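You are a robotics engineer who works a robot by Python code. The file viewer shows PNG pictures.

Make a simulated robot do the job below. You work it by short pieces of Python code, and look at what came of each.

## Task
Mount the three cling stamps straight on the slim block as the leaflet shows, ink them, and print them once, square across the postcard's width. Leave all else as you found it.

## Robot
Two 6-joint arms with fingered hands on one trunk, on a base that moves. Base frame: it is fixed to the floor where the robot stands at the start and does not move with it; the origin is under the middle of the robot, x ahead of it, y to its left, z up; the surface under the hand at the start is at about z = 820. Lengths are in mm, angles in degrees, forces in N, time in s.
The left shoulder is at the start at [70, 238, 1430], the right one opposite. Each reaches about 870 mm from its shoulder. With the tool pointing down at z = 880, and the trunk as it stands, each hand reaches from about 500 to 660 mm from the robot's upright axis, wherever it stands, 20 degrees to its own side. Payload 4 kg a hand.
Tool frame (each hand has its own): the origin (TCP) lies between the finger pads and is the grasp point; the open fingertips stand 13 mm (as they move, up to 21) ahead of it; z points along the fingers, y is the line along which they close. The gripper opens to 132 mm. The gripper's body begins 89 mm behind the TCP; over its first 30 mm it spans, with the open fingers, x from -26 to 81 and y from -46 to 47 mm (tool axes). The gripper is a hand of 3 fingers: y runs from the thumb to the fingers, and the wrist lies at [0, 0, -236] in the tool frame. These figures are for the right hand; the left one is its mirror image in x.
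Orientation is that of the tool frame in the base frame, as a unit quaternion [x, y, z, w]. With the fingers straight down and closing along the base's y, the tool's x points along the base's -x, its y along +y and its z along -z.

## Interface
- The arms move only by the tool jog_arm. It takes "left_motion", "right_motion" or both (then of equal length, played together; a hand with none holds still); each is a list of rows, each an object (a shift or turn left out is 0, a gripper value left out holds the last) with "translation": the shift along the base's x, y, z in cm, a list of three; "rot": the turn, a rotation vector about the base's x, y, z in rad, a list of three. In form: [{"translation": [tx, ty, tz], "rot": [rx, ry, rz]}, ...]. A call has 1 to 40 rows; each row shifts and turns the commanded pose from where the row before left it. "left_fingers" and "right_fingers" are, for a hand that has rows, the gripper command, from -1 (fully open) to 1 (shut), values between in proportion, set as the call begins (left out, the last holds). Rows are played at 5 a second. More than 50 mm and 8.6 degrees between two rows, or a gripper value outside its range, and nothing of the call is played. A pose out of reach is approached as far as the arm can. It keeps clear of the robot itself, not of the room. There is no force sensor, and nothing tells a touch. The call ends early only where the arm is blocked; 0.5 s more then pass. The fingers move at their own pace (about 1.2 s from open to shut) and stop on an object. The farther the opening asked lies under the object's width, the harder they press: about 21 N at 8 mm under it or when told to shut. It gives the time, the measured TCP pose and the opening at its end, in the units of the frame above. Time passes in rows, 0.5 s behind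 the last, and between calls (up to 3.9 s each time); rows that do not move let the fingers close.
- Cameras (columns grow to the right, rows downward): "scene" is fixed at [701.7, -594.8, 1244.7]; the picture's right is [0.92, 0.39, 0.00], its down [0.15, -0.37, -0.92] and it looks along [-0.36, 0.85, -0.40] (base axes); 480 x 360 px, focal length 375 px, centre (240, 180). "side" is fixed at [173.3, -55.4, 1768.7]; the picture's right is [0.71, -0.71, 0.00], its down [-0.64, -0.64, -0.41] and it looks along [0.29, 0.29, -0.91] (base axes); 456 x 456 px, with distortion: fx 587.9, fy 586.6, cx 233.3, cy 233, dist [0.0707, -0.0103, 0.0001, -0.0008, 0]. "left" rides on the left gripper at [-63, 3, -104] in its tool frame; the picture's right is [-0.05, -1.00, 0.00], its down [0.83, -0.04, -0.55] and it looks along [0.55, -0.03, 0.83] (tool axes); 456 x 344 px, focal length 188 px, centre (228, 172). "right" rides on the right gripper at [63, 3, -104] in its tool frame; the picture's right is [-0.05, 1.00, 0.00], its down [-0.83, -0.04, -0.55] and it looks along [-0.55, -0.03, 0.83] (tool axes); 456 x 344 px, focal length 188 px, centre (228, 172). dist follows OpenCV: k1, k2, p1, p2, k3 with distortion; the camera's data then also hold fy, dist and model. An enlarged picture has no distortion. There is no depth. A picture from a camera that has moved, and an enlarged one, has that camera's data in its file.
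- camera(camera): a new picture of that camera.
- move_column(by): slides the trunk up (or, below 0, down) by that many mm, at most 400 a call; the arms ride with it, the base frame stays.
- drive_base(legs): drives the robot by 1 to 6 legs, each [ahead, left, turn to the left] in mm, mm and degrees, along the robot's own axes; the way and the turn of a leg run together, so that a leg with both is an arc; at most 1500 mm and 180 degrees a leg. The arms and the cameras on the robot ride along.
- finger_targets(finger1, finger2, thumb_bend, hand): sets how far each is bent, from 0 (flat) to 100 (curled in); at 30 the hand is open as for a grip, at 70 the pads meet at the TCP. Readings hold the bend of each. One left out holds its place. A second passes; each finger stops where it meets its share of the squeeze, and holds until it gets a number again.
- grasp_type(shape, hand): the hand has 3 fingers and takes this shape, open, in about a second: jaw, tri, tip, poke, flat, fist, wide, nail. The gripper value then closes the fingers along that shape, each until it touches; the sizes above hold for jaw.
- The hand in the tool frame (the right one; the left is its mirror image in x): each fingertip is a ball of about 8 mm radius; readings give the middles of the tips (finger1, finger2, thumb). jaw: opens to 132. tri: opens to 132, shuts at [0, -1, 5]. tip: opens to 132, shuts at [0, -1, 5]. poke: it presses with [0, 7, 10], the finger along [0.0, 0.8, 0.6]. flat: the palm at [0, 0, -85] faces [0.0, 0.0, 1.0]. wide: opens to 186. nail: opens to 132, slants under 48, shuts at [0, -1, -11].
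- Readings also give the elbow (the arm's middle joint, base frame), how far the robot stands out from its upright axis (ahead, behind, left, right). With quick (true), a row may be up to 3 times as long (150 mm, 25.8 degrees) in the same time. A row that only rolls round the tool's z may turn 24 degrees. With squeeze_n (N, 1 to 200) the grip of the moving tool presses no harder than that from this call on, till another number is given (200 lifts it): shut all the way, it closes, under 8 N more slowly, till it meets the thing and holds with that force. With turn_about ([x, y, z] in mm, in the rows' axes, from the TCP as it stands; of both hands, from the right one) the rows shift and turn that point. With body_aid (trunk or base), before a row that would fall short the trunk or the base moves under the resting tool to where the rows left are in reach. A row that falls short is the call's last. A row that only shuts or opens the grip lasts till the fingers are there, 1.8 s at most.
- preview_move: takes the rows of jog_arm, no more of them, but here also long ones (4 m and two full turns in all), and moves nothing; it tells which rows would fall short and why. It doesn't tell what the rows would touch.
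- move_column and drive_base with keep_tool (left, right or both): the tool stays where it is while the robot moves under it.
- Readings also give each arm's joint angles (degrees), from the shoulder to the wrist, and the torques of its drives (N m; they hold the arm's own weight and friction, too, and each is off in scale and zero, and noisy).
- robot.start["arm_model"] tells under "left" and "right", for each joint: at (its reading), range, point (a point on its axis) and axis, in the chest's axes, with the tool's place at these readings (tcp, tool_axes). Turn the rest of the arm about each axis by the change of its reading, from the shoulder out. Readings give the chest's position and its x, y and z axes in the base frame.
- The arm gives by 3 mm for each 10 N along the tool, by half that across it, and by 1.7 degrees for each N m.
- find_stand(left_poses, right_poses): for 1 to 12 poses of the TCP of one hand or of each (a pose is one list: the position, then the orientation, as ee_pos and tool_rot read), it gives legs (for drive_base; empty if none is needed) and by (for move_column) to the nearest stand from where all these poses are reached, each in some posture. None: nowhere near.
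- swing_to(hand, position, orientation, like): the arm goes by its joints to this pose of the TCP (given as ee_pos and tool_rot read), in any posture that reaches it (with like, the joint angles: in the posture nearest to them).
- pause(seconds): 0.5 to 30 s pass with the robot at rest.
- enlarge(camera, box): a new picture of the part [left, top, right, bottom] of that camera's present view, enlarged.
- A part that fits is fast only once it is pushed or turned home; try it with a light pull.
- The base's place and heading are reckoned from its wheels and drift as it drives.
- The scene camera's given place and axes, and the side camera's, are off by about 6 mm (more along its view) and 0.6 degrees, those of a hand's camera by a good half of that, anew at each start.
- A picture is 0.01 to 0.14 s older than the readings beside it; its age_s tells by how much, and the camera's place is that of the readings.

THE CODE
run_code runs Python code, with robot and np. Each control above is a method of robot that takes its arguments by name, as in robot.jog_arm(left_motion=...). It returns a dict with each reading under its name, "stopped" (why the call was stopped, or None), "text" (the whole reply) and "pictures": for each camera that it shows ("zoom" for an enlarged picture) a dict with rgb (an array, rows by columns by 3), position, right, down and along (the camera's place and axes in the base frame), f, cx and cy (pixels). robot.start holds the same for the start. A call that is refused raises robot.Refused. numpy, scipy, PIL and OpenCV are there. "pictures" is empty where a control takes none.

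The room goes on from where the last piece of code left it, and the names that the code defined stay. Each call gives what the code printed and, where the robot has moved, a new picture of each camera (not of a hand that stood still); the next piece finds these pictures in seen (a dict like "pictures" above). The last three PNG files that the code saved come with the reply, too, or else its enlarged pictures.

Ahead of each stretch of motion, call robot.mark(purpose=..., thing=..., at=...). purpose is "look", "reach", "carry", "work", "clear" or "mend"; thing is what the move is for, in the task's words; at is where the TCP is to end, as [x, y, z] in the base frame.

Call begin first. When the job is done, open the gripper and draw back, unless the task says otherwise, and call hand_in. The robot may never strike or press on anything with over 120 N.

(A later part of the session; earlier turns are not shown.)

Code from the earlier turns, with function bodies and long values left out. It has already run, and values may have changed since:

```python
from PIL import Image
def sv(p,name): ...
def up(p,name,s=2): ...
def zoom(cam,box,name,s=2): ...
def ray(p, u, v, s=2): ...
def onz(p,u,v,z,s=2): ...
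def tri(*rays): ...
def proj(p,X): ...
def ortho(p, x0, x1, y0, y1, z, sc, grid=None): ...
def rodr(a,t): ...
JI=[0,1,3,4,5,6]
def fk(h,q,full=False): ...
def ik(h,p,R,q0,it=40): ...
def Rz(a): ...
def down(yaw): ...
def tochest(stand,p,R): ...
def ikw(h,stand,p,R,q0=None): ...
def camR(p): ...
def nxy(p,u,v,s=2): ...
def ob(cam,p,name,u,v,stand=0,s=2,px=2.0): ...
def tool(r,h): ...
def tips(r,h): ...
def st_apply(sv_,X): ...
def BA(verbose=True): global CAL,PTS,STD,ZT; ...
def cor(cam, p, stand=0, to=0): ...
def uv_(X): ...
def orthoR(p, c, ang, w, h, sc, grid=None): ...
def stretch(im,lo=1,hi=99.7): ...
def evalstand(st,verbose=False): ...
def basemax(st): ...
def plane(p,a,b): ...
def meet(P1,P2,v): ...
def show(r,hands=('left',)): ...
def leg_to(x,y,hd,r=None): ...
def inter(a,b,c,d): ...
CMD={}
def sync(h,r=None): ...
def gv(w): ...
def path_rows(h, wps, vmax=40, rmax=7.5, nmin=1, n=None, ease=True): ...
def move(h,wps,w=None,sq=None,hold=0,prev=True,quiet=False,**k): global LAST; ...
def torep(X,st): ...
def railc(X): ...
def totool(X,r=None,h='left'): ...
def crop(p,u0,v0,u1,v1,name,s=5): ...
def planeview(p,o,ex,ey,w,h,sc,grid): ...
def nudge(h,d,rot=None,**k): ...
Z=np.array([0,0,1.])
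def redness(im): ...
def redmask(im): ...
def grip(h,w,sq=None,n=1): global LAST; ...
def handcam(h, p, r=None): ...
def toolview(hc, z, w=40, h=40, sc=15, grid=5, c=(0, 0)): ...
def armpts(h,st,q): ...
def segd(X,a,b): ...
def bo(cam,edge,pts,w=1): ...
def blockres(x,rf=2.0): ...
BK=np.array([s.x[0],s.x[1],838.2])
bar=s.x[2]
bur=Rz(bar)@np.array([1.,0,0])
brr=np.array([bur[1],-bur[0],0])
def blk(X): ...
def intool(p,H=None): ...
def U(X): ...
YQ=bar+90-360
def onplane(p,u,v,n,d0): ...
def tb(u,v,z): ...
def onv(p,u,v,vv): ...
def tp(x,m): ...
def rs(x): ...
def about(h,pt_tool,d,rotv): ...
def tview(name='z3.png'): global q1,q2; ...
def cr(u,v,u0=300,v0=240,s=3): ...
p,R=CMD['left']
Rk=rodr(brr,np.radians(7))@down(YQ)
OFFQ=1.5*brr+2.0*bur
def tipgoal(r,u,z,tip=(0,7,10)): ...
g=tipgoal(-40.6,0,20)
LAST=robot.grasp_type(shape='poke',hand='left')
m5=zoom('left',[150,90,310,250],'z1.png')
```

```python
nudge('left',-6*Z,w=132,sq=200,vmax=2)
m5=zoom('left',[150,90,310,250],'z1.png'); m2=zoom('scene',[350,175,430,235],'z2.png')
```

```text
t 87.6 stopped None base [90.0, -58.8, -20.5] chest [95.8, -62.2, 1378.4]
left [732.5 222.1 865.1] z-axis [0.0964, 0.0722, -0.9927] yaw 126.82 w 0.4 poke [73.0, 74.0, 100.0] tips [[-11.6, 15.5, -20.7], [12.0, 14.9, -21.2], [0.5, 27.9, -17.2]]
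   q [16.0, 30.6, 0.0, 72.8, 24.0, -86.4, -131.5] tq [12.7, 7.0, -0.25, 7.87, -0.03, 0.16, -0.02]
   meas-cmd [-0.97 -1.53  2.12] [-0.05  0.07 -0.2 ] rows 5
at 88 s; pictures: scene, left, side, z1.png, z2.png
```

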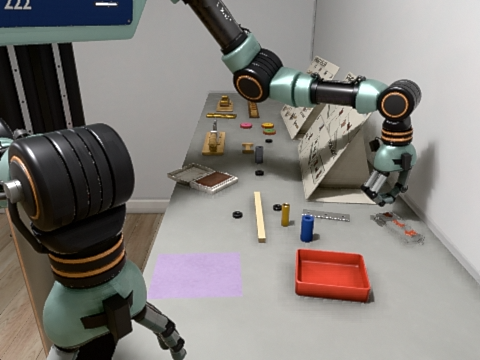

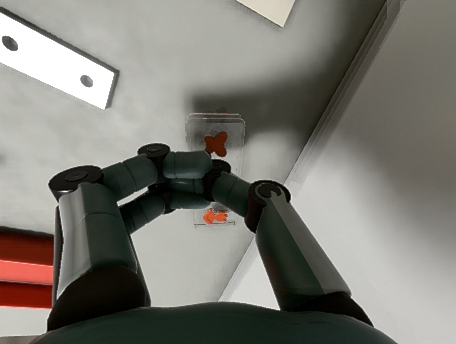

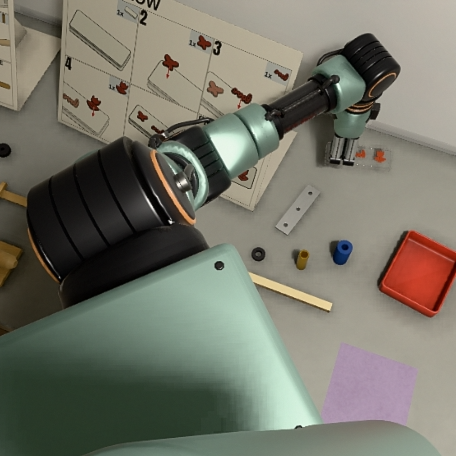

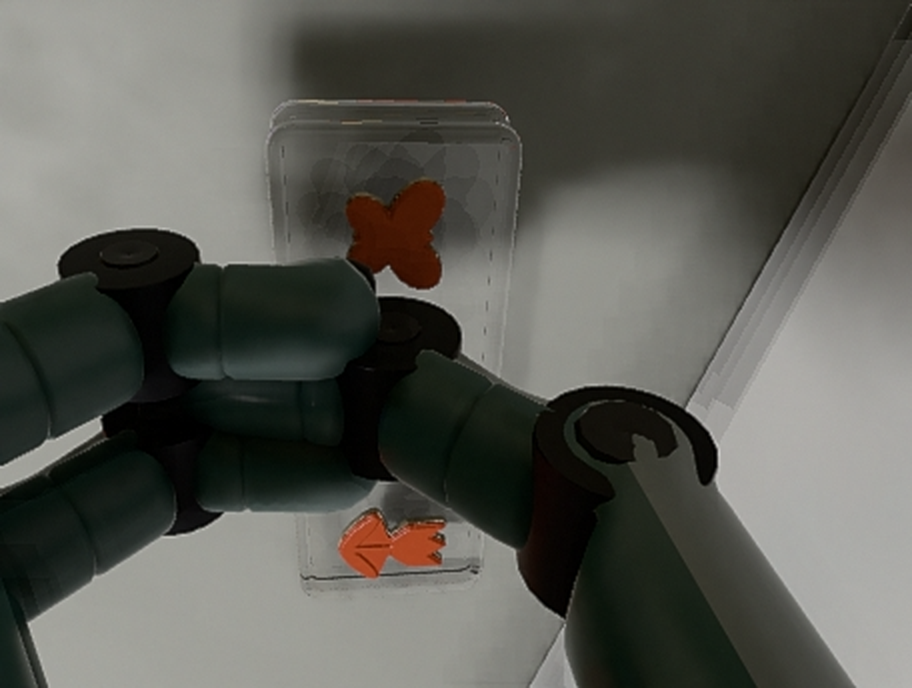

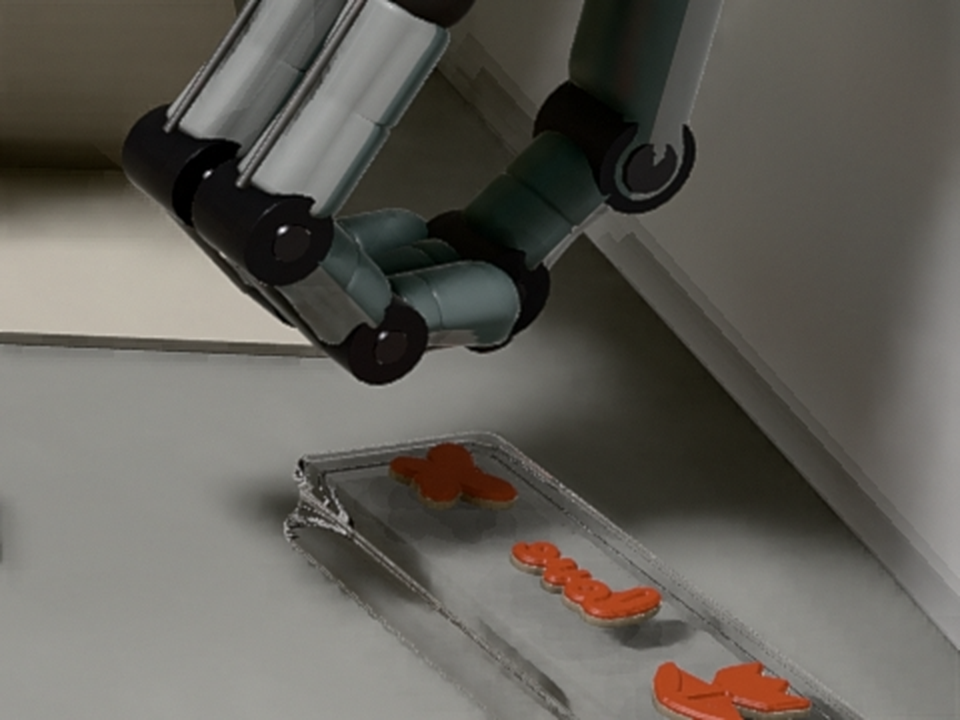

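```python
p,R=CMD['left']
robot.mark(purpose='mend',thing='cling stamps',at=[712,205,872])
g=BK-40.6*brr-22*bur+OFFQ+np.array([1.2,1.5,0]); g[2]=872
move('left',[(g,down(YQ))],vmax=12)
LAST=robot.grasp_type(shape='jaw',hand='left'); show(LAST)
```

```text
t 89.0 stopped None base [90.0, -58.8, -20.5] chest [95.9, -62.1, 1378.4]
left [711.  205.2 873.7] z-axis [-0.0009, -0.0018, -1.0] yaw 126.77 w 0.4 poke [73.0, 74.0, 100.0] tips [[-11.6, 15.5, -20.7], [12.0, 14.9, -21.2], [0.5, 27.9, -17.2]]
   q [15.9, 31.4, 0.0, 74.4, 30.2, -92.4, -131.0] tq [13.96, 6.58, -0.3, 7.01, -0.06, -0.13, -0.03]
   meas-cmd [-0.34 -1.74  1.7 ] [-0.1   0.05 -0.26] rows 5
t 89.9 stopped None base [90.0, -58.8, -20.5] chest [95.8, -62.2, 1378.4]
left [711.1 205.  873.7] z-axis [-0.0009, -0.0018, -1.0] yaw 126.77 w 131.2 jaw [31.0, 31.0, 32.0] tips [[-12.0, 72.2, 5.8], [11.8, 72.1, 6.7], [-0.4, -68.4, 7.5]]
   q [16.0, 31.4, 0.0, 74.3, 30.2, -92.4, -131.0] tq [13.36, 7.15, -0.26, 7.46, -0.01, -0.03, -0.06]
at 90 s; pictures: scene, left, side
```

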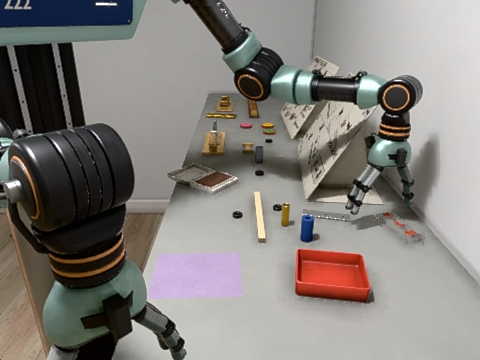

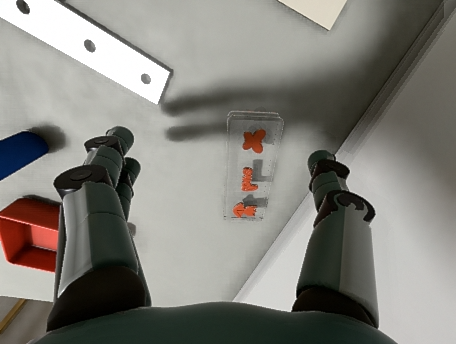

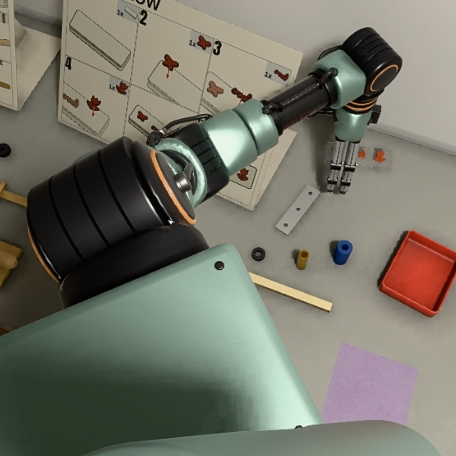

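```python
robot.mark(purpose='reach',thing='butterfly stamp',at=[711,205,864])
nudge('left',-7*Z,w=26,vmax=1.4)
m5=zoom('left',[170,90,310,200],'z1.png'); m2=zoom('scene',[350,180,430,240],'z2.png')
print([blk(t) for t in tips(LAST,'left')])
```

```text
t 93.8 stopped None base [90.0, -58.8, -20.5] chest [95.8, -62.2, 1378.4]
left [711.4 206.  867. ] z-axis [0.0, -0.0, -1.0] yaw 126.77 w 25.9 jaw [63.0, 62.0, 62.0] tips [[-11.9, 20.2, 5.2], [11.8, 21.0, 5.3], [0.3, -21.4, 4.0]]
   q [16.1, 30.9, 0.0, 73.1, 29.6, -91.4, -131.5] tq [12.86, 6.78, -0.26, 7.59, -0.03, 0.07, 0.01]
   meas-cmd [ 0.06 -0.94  2.  ] [ 0.   -0.   -0.26] rows 7
[array([-50.78, -38.8 ,  23.6 ]), array([-27.08, -39.7 ,  23.5 ]), array([-38.39,   2.75,  24.8 ])]
at 94 s; pictures: scene, left, side, z1.png, z2.png
```

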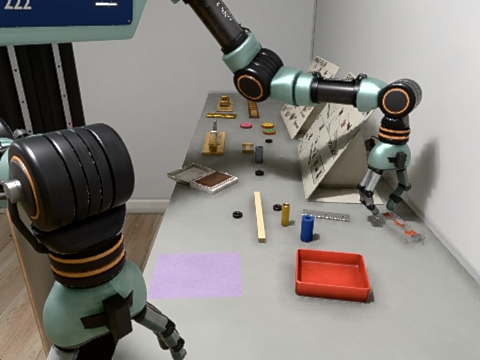

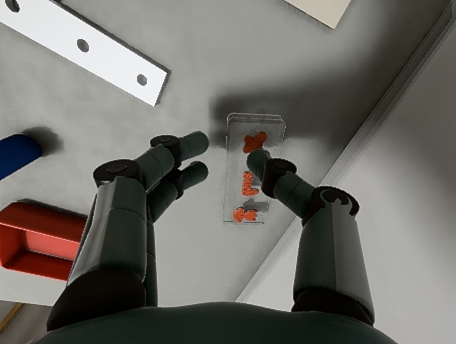

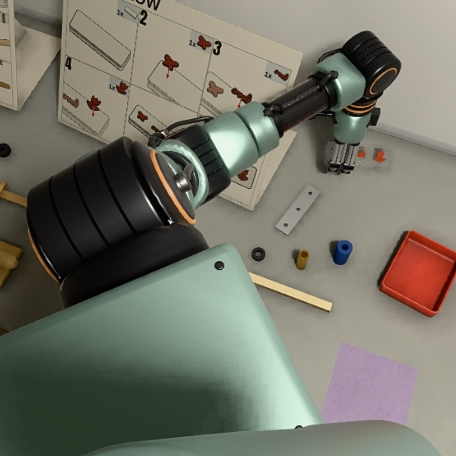

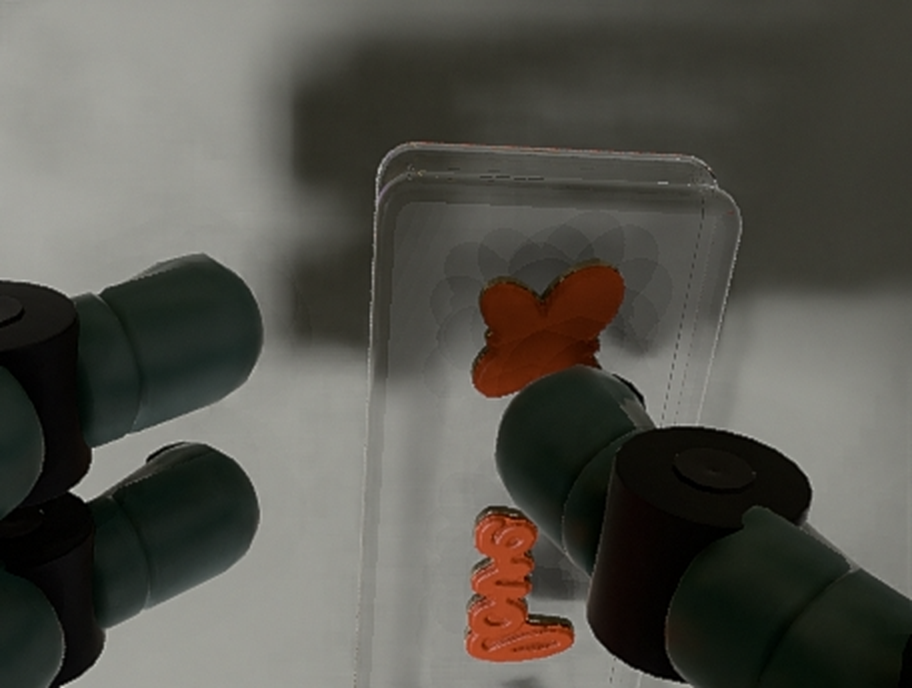

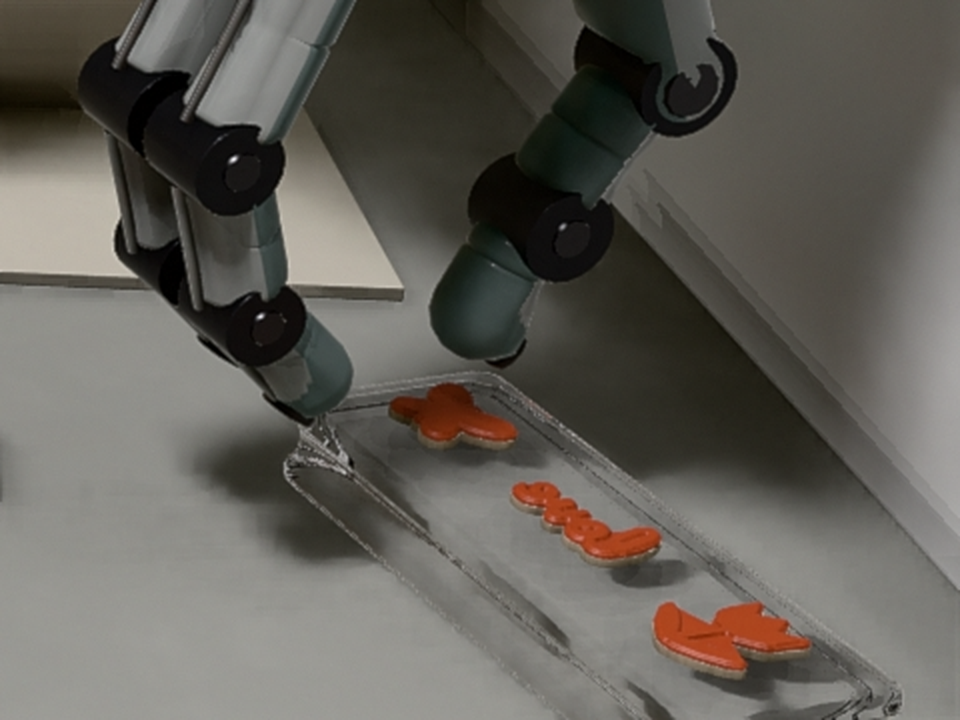

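```python
c5=cor('left',m5,1,1); sc_=cor('scene',m2,0,1)
bc=blk(onz(c5,541,330,841.1)); print('butterfly by hand cam',bc)
c5['position']=c5['position']-(bc[0]+40.6)*brr-(bc[1]+0.6)*bur
X,e=tri(ray(c5,563,437),ray(sc_,474,315)); tb_=blk(X); print('ball',tb_,e)
def force(r,r0,h='left'):
    # rough force on the tool from the change of drive torques
    st=(*r['robot x, y, heading'],r['chest position'][2]); q=np.array(r[h+'_joint angles'])
    p,R,P,A=fk(h,q,True); J=np.cross(A,p-P)/1000
    dt=(np.array(r[h+'_joint torques'])-np.array(r0[h+'_joint torques']))[JI]
    w=np.array([1,1.2,1.5,4,4,0.1]); f=np.linalg.lstsq(J*w[:,None],-dt*w,rcond=None)[0]
    return Rz(st[2])@f
R0=LAST
p,R=CMD['left']; d=(-40.6-tb_[0])*brr+(-1.5-tb_[1])*bur
HOV=p+d
robot.mark(purpose='work',thing='butterfly stamp',at=[float(x) for x in HOV-16*Z])
move('left',[(HOV-9*Z,R),(HOV-18*Z,R)],vmax=3,hold=2); print('force',force(LAST,R0))
m5=zoom('left',[170,90,310,200],'z1.png'); m2=zoom('scene',[350,180,430,240],'z2.png')
```

```text
butterfly by hand cam [-42.89   2.19   2.9 ]
ball [-38.58  -0.76  25.41] [0.5038769409232143, 0.5038769409236198]
t 96.1 stopped None base [90.0, -58.8, -20.4] chest [92.9, -61.9, 1378.3]
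left [710.7 208.1 854.2] z-axis [0.0098, 0.0063, -0.9999] yaw 126.92 w 26.1 jaw [63.0, 62.0, 62.0] tips [[-11.9, 20.2, 5.2], [11.8, 21.0, 5.3], [-0.2, -20.7, 2.7]]
   q [15.9, 30.1, 0.0, 71.1, 28.4, -88.8, -132.2] tq [7.38, 2.94, -0.3, 3.67, 0.63, 0.19, -0.05]
   meas-cmd [ 1.17 -0.    7.2 ] [ 0.36 -0.56 -0.1 ] rows 11
force [-0.18  2.07 14.47]
at 96 s; pictures: scene, left, side, z1.png, z2.png
```

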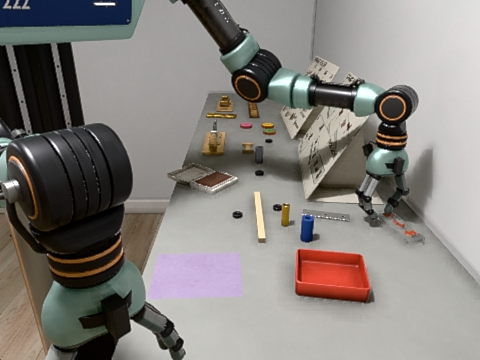

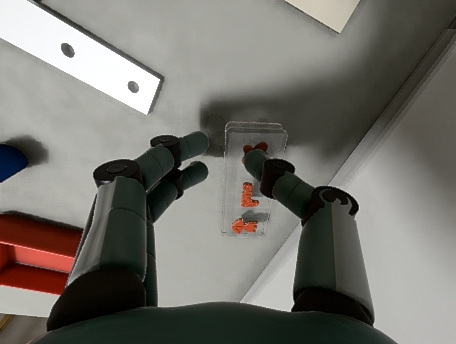

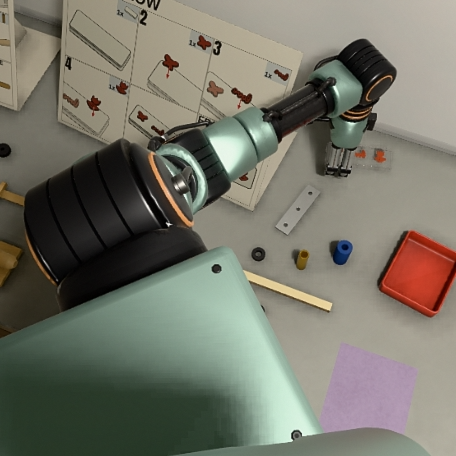

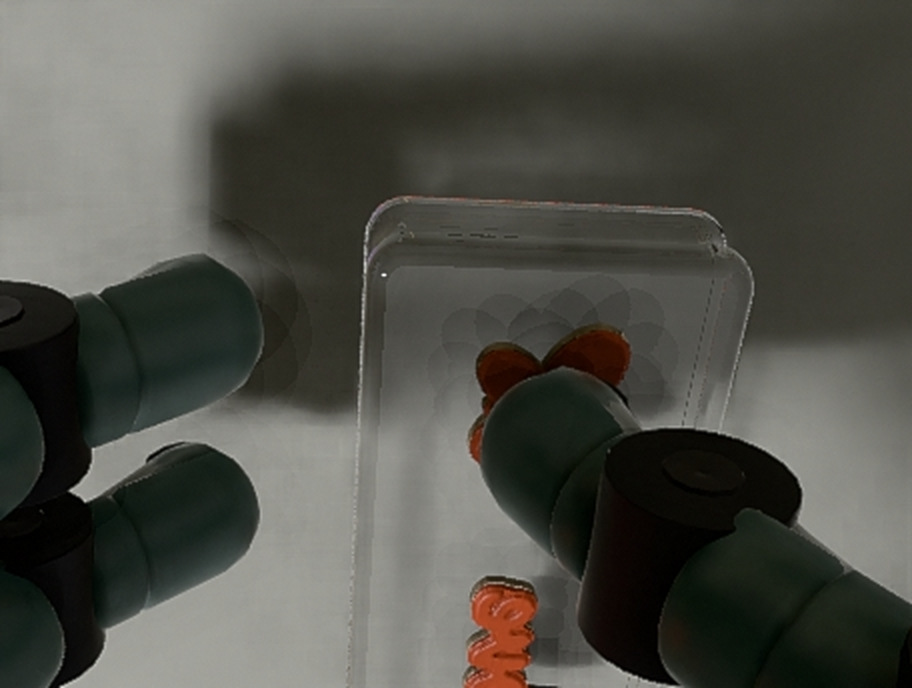

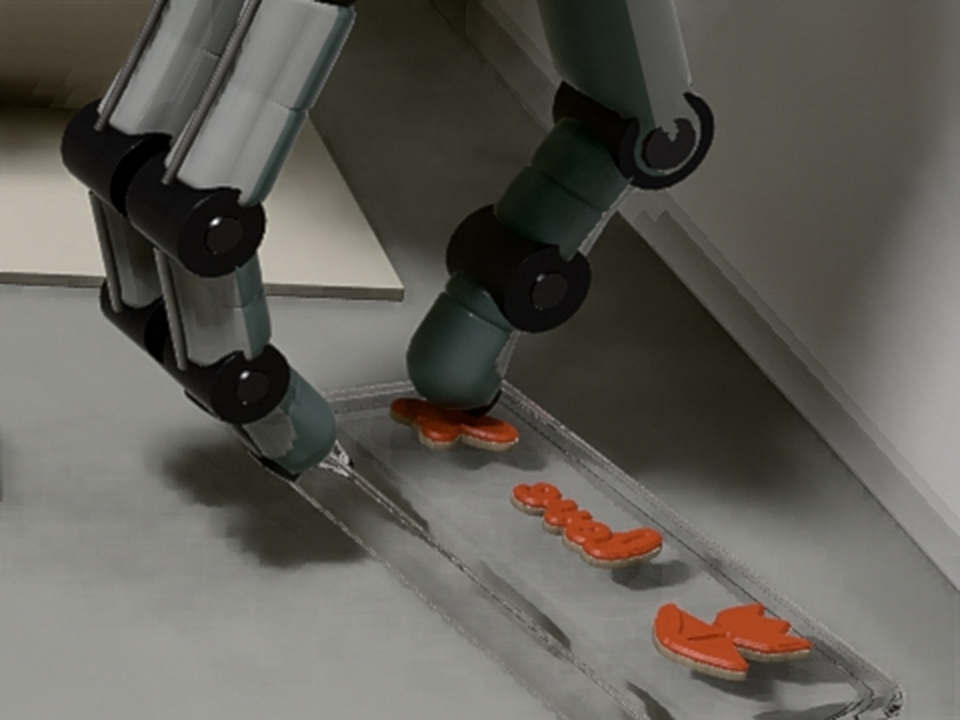

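```python
R=CMD['left'][1]
move('left',[(HOV-20*Z,R)],vmax=2,hold=2); print('force',force(LAST,R0))
H2=HOV+41.0*brr-2.3*bur
robot.mark(purpose='work',thing='love stamp',at=[float(x) for x in H2-16*Z])
move('left',[(HOV-6*Z,R),(HOV+14*brr-2*Z,R),(H2-6*brr-3*Z,R),(H2-7*Z,R)],vmax=9)
m5=zoom('left',[170,70,310,200],'z1.png'); m2=zoom('scene',[350,180,430,240],'z2.png')
```

```text
t 97.4 stopped None base [90.0, -58.8, -20.5] chest [92.4, -61.4, 1379.5]
left [709.  207.3 854.4] z-axis [0.0161, 0.0099, -0.9998] yaw 127.02 w 25.8 jaw [63.0, 62.0, 62.0] tips [[-11.9, 20.2, 5.2], [11.8, 21.0, 5.3], [-0.2, -20.4, 3.6]]
   q [15.7, 30.0, 0.0, 71.4, 28.2, -88.7, -132.0] tq [7.38, 2.15, -0.4, 1.56, 0.69, 0.61, -0.23]
   meas-cmd [-0.53 -0.8   9.4 ] [ 0.56 -0.92  0.  ] rows 4
force [-2.28  2.21 20.19]
t 99.7 stopped None base [90.0, -58.8, -20.5] chest [96.3, -61.3, 1378.7]
left [731.1 171.5 859.4] z-axis [-0.0018, 0.0009, -1.0] yaw 126.77 w 26.0 jaw [63.0, 62.0, 62.0] tips [[-11.9, 20.2, 5.2], [11.8, 21.0, 5.3], [-0.2, -21.6, 4.9]]
   q [22.1, 25.2, 0.0, 66.6, 23.4, -90.6, -132.7] tq [15.72, 5.67, -0.28, 7.06, -0.07, 0.12, -0.13]
   meas-cmd [-1.28 -2.48  1.4 ] [ 0.05  0.1  -0.26] rows 9
at 100 s; pictures: scene, left, side, z1.png, z2.png
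```

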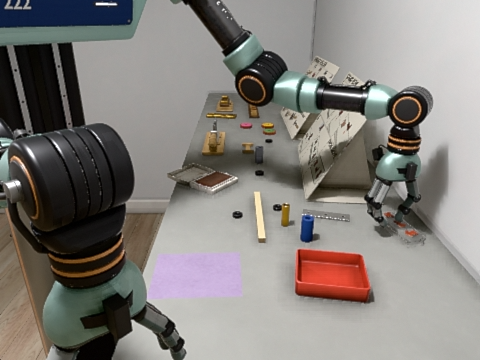

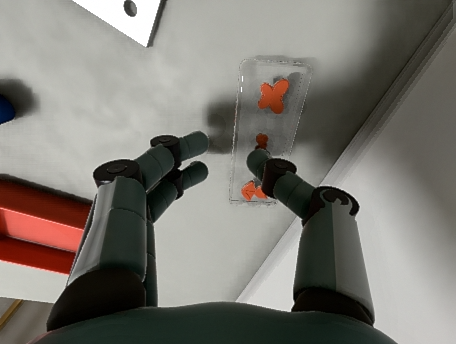

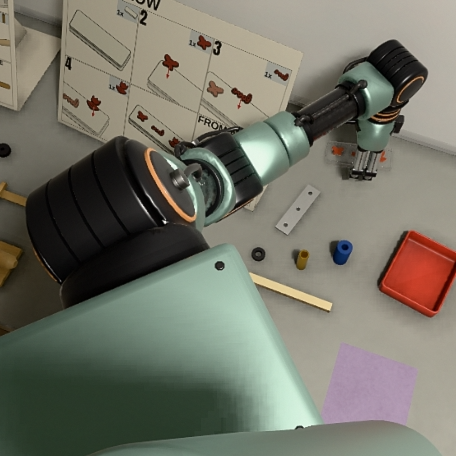

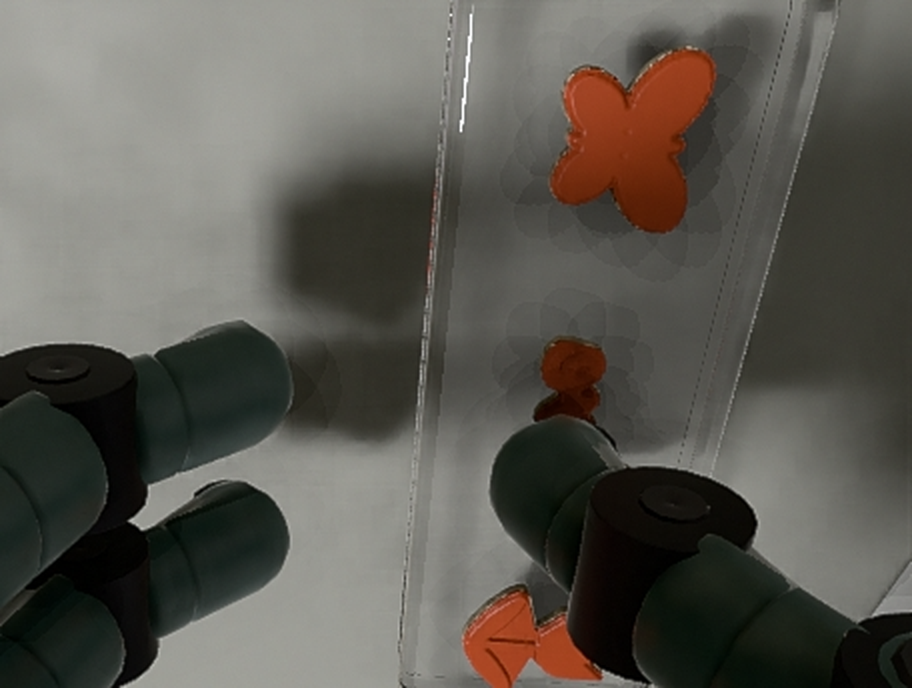

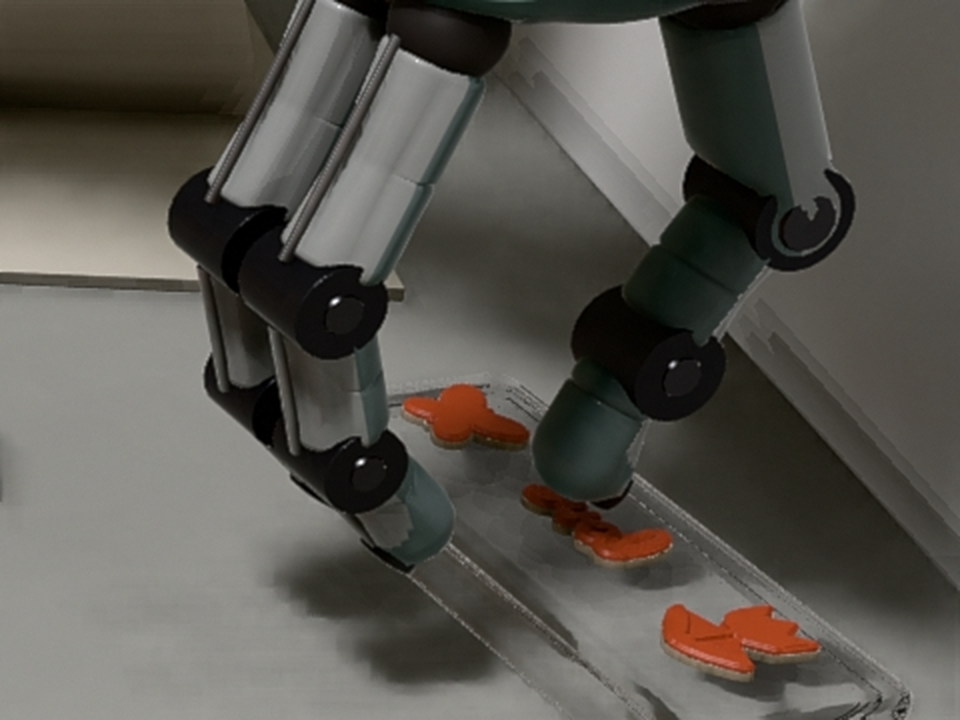

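```python
print(BK,bar,bur,brr,HOV,H2,CMD['left'])
show(LAST,['left'])
print(tips(LAST,'left'))
```

```text
[749.65 186.26 838.2 ] 37.02355526726516 [0.8 0.6 0. ] [ 0.6 -0.8  0. ] [709.53 208.1  865.  ] [732.38 173.98 865.  ] (array([732.38, 173.98, 858.  ]), array([[ 0.6, -0.8,  0. ],
       [-0.8, -0.6, -0. ],
       [-0. ,  0. , -1. ]]))
t 99.7 stopped None base [90.0, -58.8, -20.5] chest [96.3, -61.3, 1378.7]
left [731.1 171.5 859.4] z-axis [-0.0018, 0.0009, -1.0] yaw 126.77 w 26.0 jaw [63.0, 62.0, 62.0] tips [[-11.9, 20.2, 5.2], [11.8, 21.0, 5.3], [-0.2, -21.6, 4.9]]
   q [22.1, 25.2, 0.0, 66.6, 23.4, -90.6, -132.7] tq [15.72, 5.67, -0.28, 7.06, -0.07, 0.12, -0.13]
[[707.79 168.95 854.24]
 [721.33 149.48 854.1 ]
 [748.27 184.59 854.48]]
at 100 s; pictures: none, as the robot has not moved
```

```python
ps=robot.camera(camera='scene')['pictures']['scene']; pd=robot.camera(camera='side')['pictures']['side']; pl=robot.camera(camera='left')['pictures']['left']
print(proj(cor('scene',ps,0,1),BK),proj(cor('side',pd,0,1),BK),proj(cor('left',pl,1,1),BK))
up(ps,'a.png',2); up(pd,'b.png',2); up(pl,'c.png',2)
```

```text
[398.91 224.71] [358.56 154.98] [257.99 147.67]
at 100 s; pictures: a.png, b.png, c.png
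```

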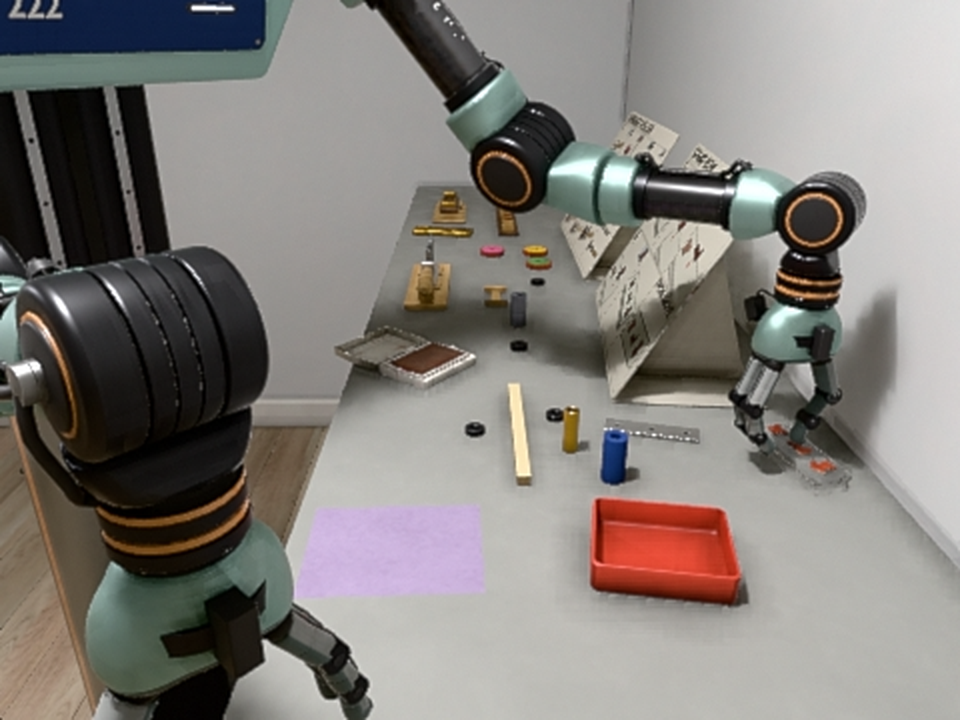

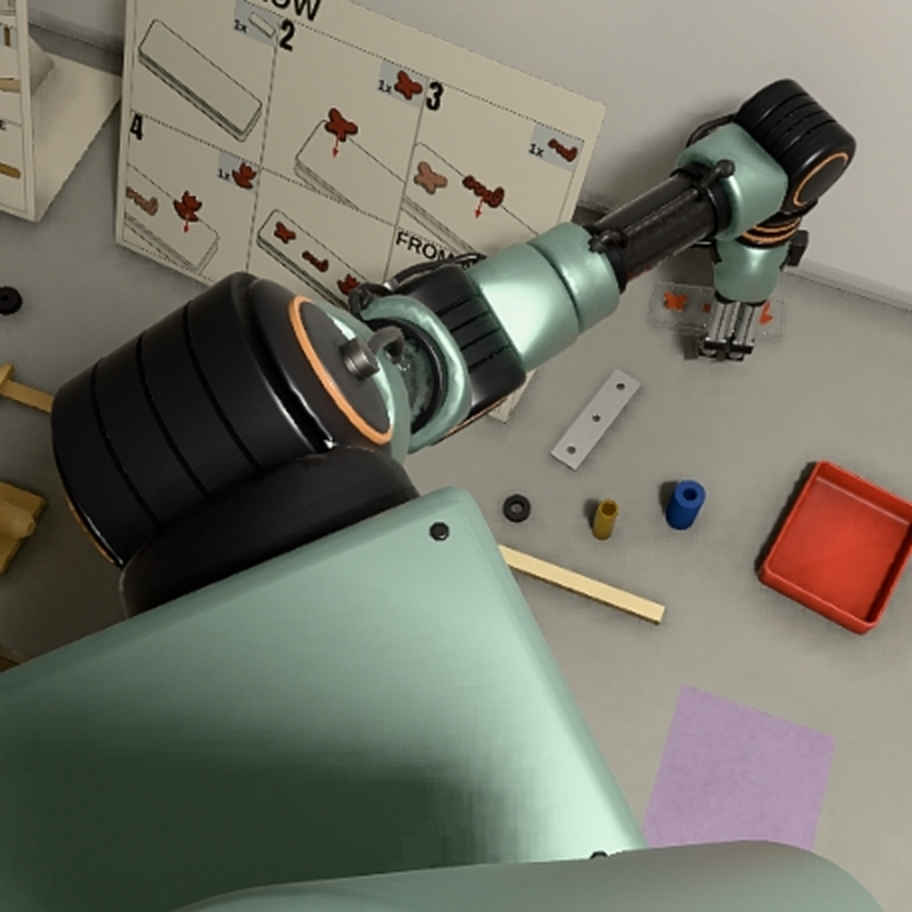

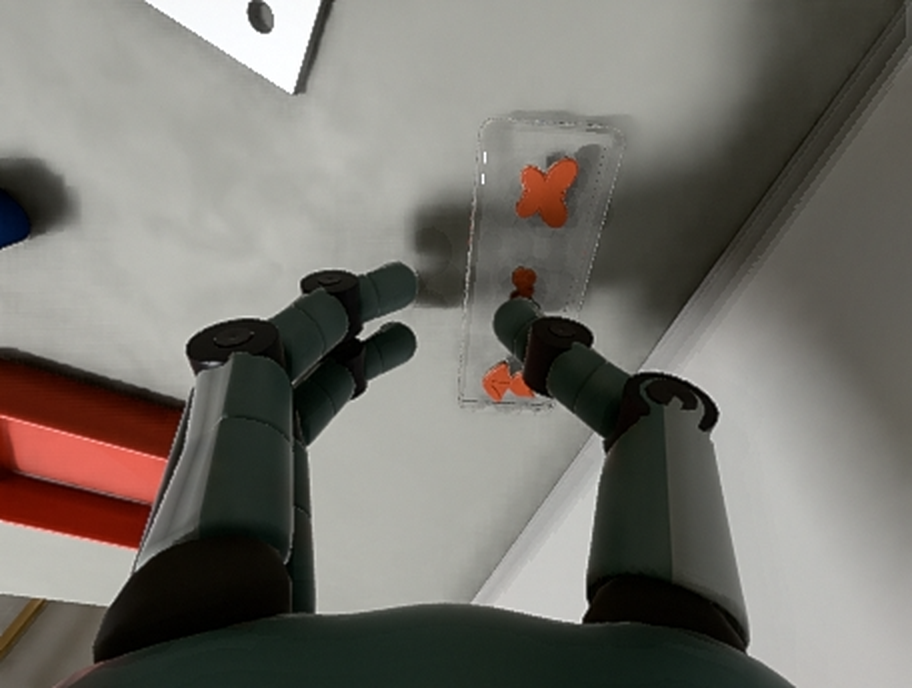

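```python
zl=robot.enlarge(camera='left',box=[200,40,340,220])['pictures']['zoom']
zs=robot.enlarge(camera='scene',box=[360,195,440,255])['pictures']['zoom']
zd=robot.enlarge(camera='side',box=[320,125,400,190])['pictures']['zoom']
ims=[orthoR(cor('left',zl,1,1),BK+[0,0,0],bar,150,70,6,10),orthoR(cor('scene',zs,0,1),BK,bar,150,70,6,10),orthoR(cor('side',zd,0,1),BK,bar,150,70,6,10)]
Image.fromarray(np.vstack(ims)).save('a.png'); up(zs,'b.png',2); up(zl,'c.png',2)
print([blk(t) for t in tips(LAST,'left')],OFFQ)
```

```text
[array([-11.38, -43.85,  16.04]), array([ 12.31, -44.75,  15.9 ]), array([ 0.51, -2.1 , 16.28])] [2.5  0.01 0.  ]
at 100 s; pictures: a.png, b.png, c.png
```

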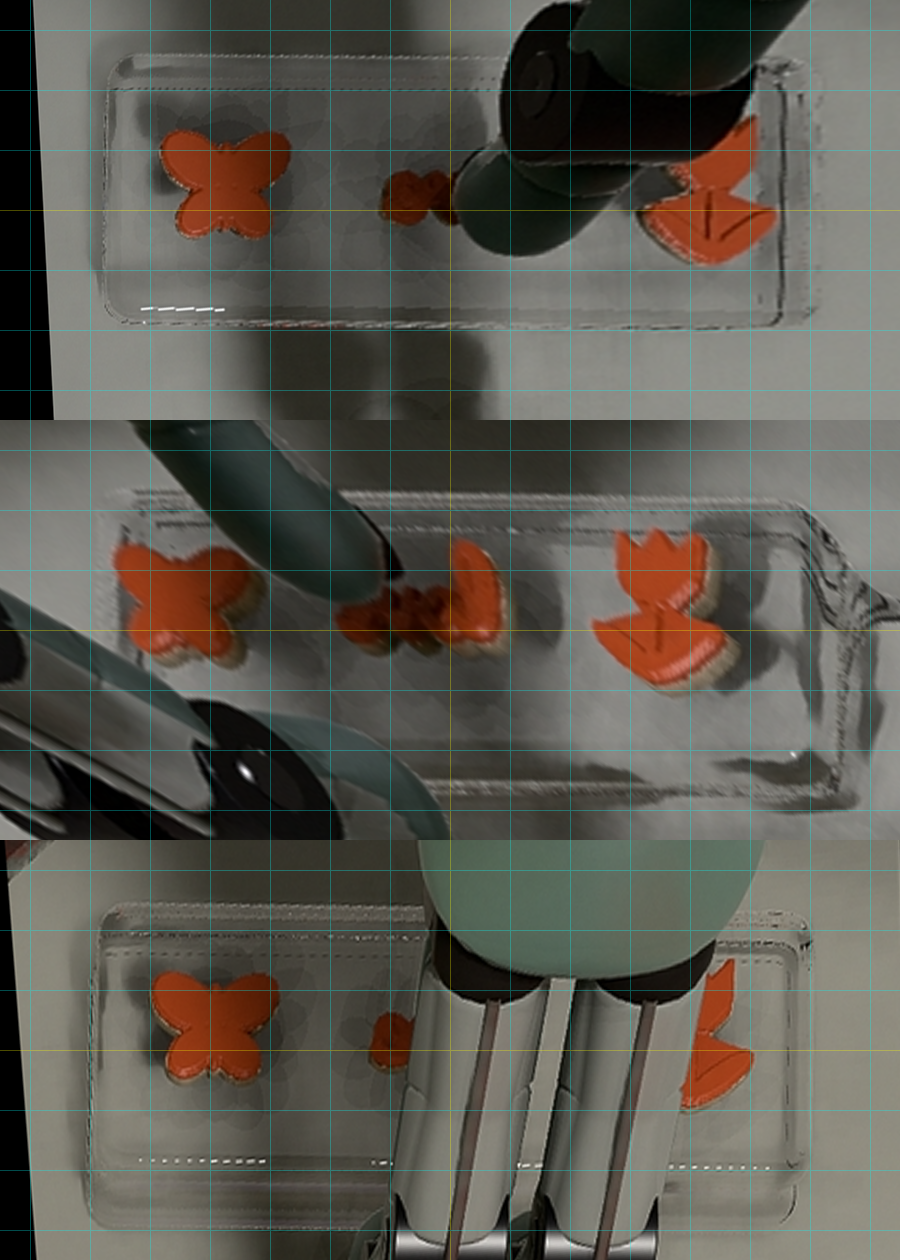

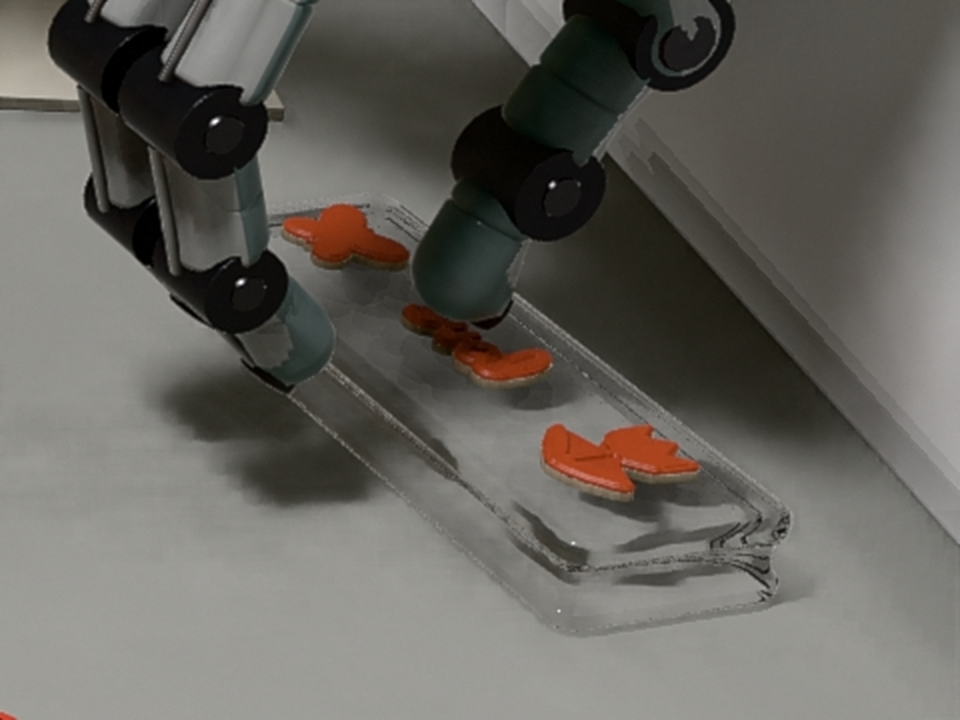

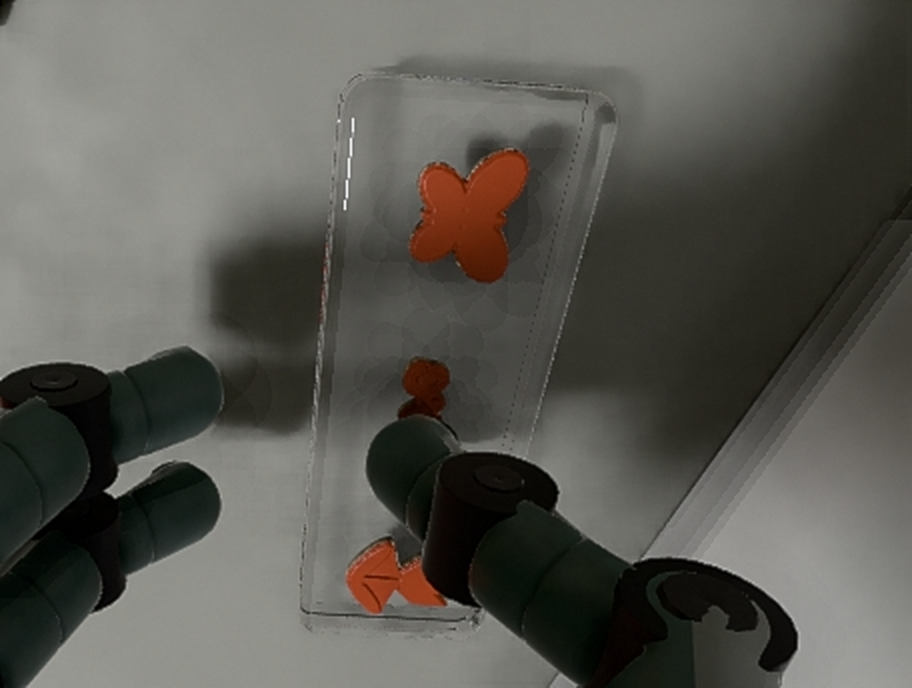

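```python
RQ=CMD['left'][1]
H2b=H2+1.8*bur
robot.mark(purpose='work',thing='love stamp',at=(H2b-20*Z).tolist())
R0=LAST
move('left',[(H2b-10*Z,RQ),(H2b-20*Z,RQ)],vmax=2.5,hold=2)
print(force(LAST,R0),[blk(t) for t in tips(LAST,'left')])
zs=zoom('scene',[360,195,440,255],'a.png')
```

```text
t 101.9 stopped None base [90.0, -58.8, -20.5] chest [92.5, -62.3, 1379.3]
left [733.9 173.6 854.1] z-axis [0.0143, 0.0062, -0.9999] yaw 126.77 w 25.9 jaw [63.0, 62.0, 62.0] tips [[-11.9, 20.2, 5.2], [11.8, 21.0, 5.3], [-0.1, -19.7, 3.1]]
   q [22.5, 24.9, 0.0, 64.7, 22.5, -88.6, -133.3] tq [7.96, 2.43, -0.37, 2.96, 0.46, 0.1, -0.1]
   meas-cmd [ 0.08 -1.47  9.1 ] [ 0.36 -0.82 -0.26] rows 10
[ 0.37  1.4  15.53] [array([-11.34, -40.26,  10.35]), array([ 12.35, -41.17,  10.32]), array([ 0.63, -0.45, 13.1 ])]
at 102 s; pictures: scene, left, side, a.png
```

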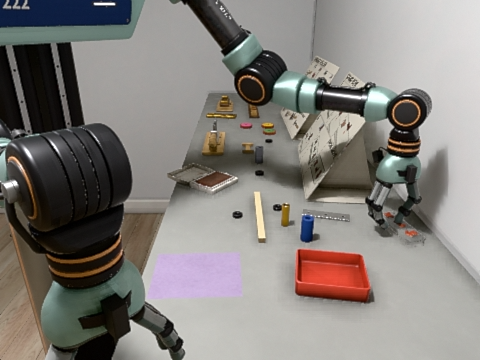

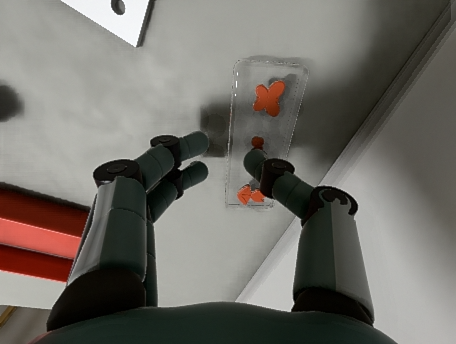

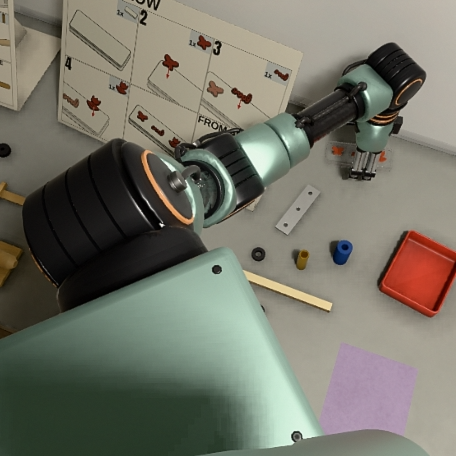

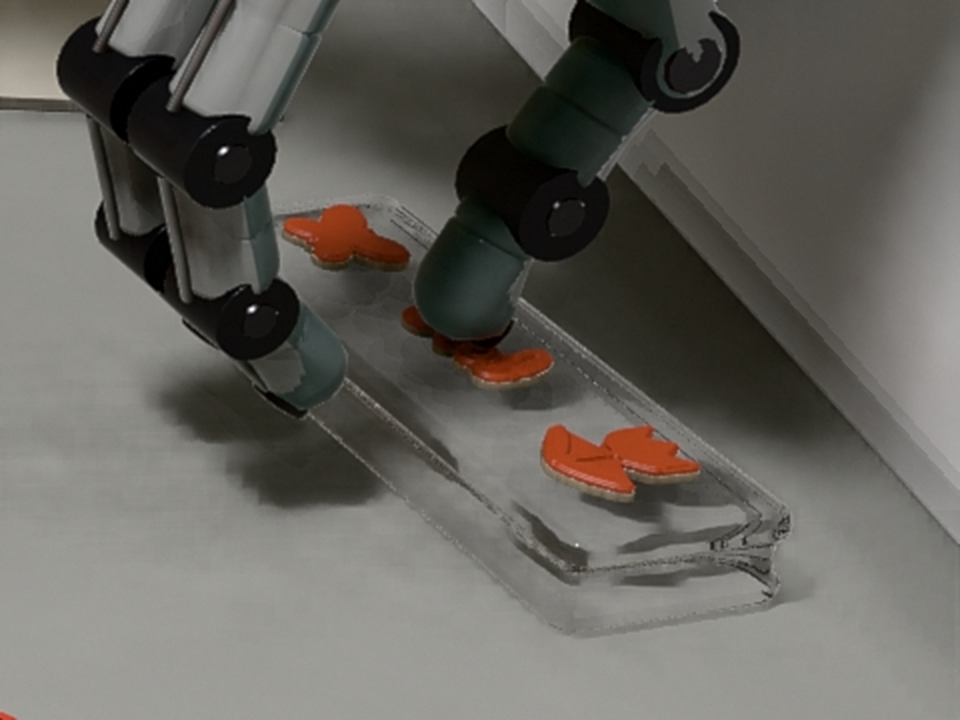

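```python
move('left',[(H2b-22.5*Z,RQ)],vmax=2.5,hold=1)
print(force(LAST,R0))
H3=H2+39.5*brr+3.0*bur
robot.mark(purpose='reach',thing='tulip stamp',at=(H3-7*Z).tolist())
move('left',[(H2b-8*Z,RQ),(H2b-3*Z+6*brr,RQ),(H3-3*Z-6*brr,RQ),(H3-7*Z,RQ)],vmax=9)
print([blk(t) for t in tips(LAST,'left')])
zs=zoom('scene',[360,195,440,255],'a.png'); zl=zoom('left',[200,20,340,200],'b.png')
Image.fromarray(np.vstack([orthoR(cor('left',zl,1,1),BK+[0,0,3],bar,150,70,6,10),orthoR(cor('scene',zs,0,1),BK+[0,0,3],bar,150,70,6,10)])).save('c.png')
```

```text
t 102.8 stopped None base [90.0, -58.8, -20.4] chest [91.8, -62.6, 1378.9]
left [734.3 173.6 854.2] z-axis [0.0152, 0.0125, -0.9998] yaw 126.87 w 24.7 jaw [63.0, 62.0, 63.0] tips [[-11.9, 20.2, 5.2], [11.8, 21.0, 5.3], [-0.1, -19.9, 3.4]]
   q [22.8, 24.7, 0.0, 64.2, 21.9, -88.4, -133.3] tq [6.51, 1.11, -0.34, 1.01, 0.7, 0.9, -0.13]
   meas-cmd [ 0.48 -1.47 11.7 ] [ 0.72 -0.87 -0.15] rows 2
[-3.04  2.34 23.81]
t 104.9 stopped None base [90.0, -58.8, -20.5] chest [96.0, -61.2, 1378.9]
left [757.1 141.2 861.8] z-axis [-0.0036, -0.0027, -1.0] yaw 126.77 w 25.6 jaw [63.0, 62.0, 62.0] tips [[-11.9, 20.2, 5.2], [11.8, 21.0, 5.3], [-0.4, -21.7, 4.4]]
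   q [29.5, 20.9, 0.0, 57.7, 18.2, -88.9, -133.9] tq [16.76, 4.84, -0.42, 8.34, -0.01, 0.0, -0.05]
   meas-cmd [-1.46 -3.05  3.8 ] [-0.15  0.2  -0.26] rows 9
[array([ 28.47, -41.35,  18.49]), array([ 52.17, -42.26,  18.39]), array([40.16,  0.5 , 19.1 ])]
at 105 s; pictures: scene, left, side, a.png, b.png, c.png
```

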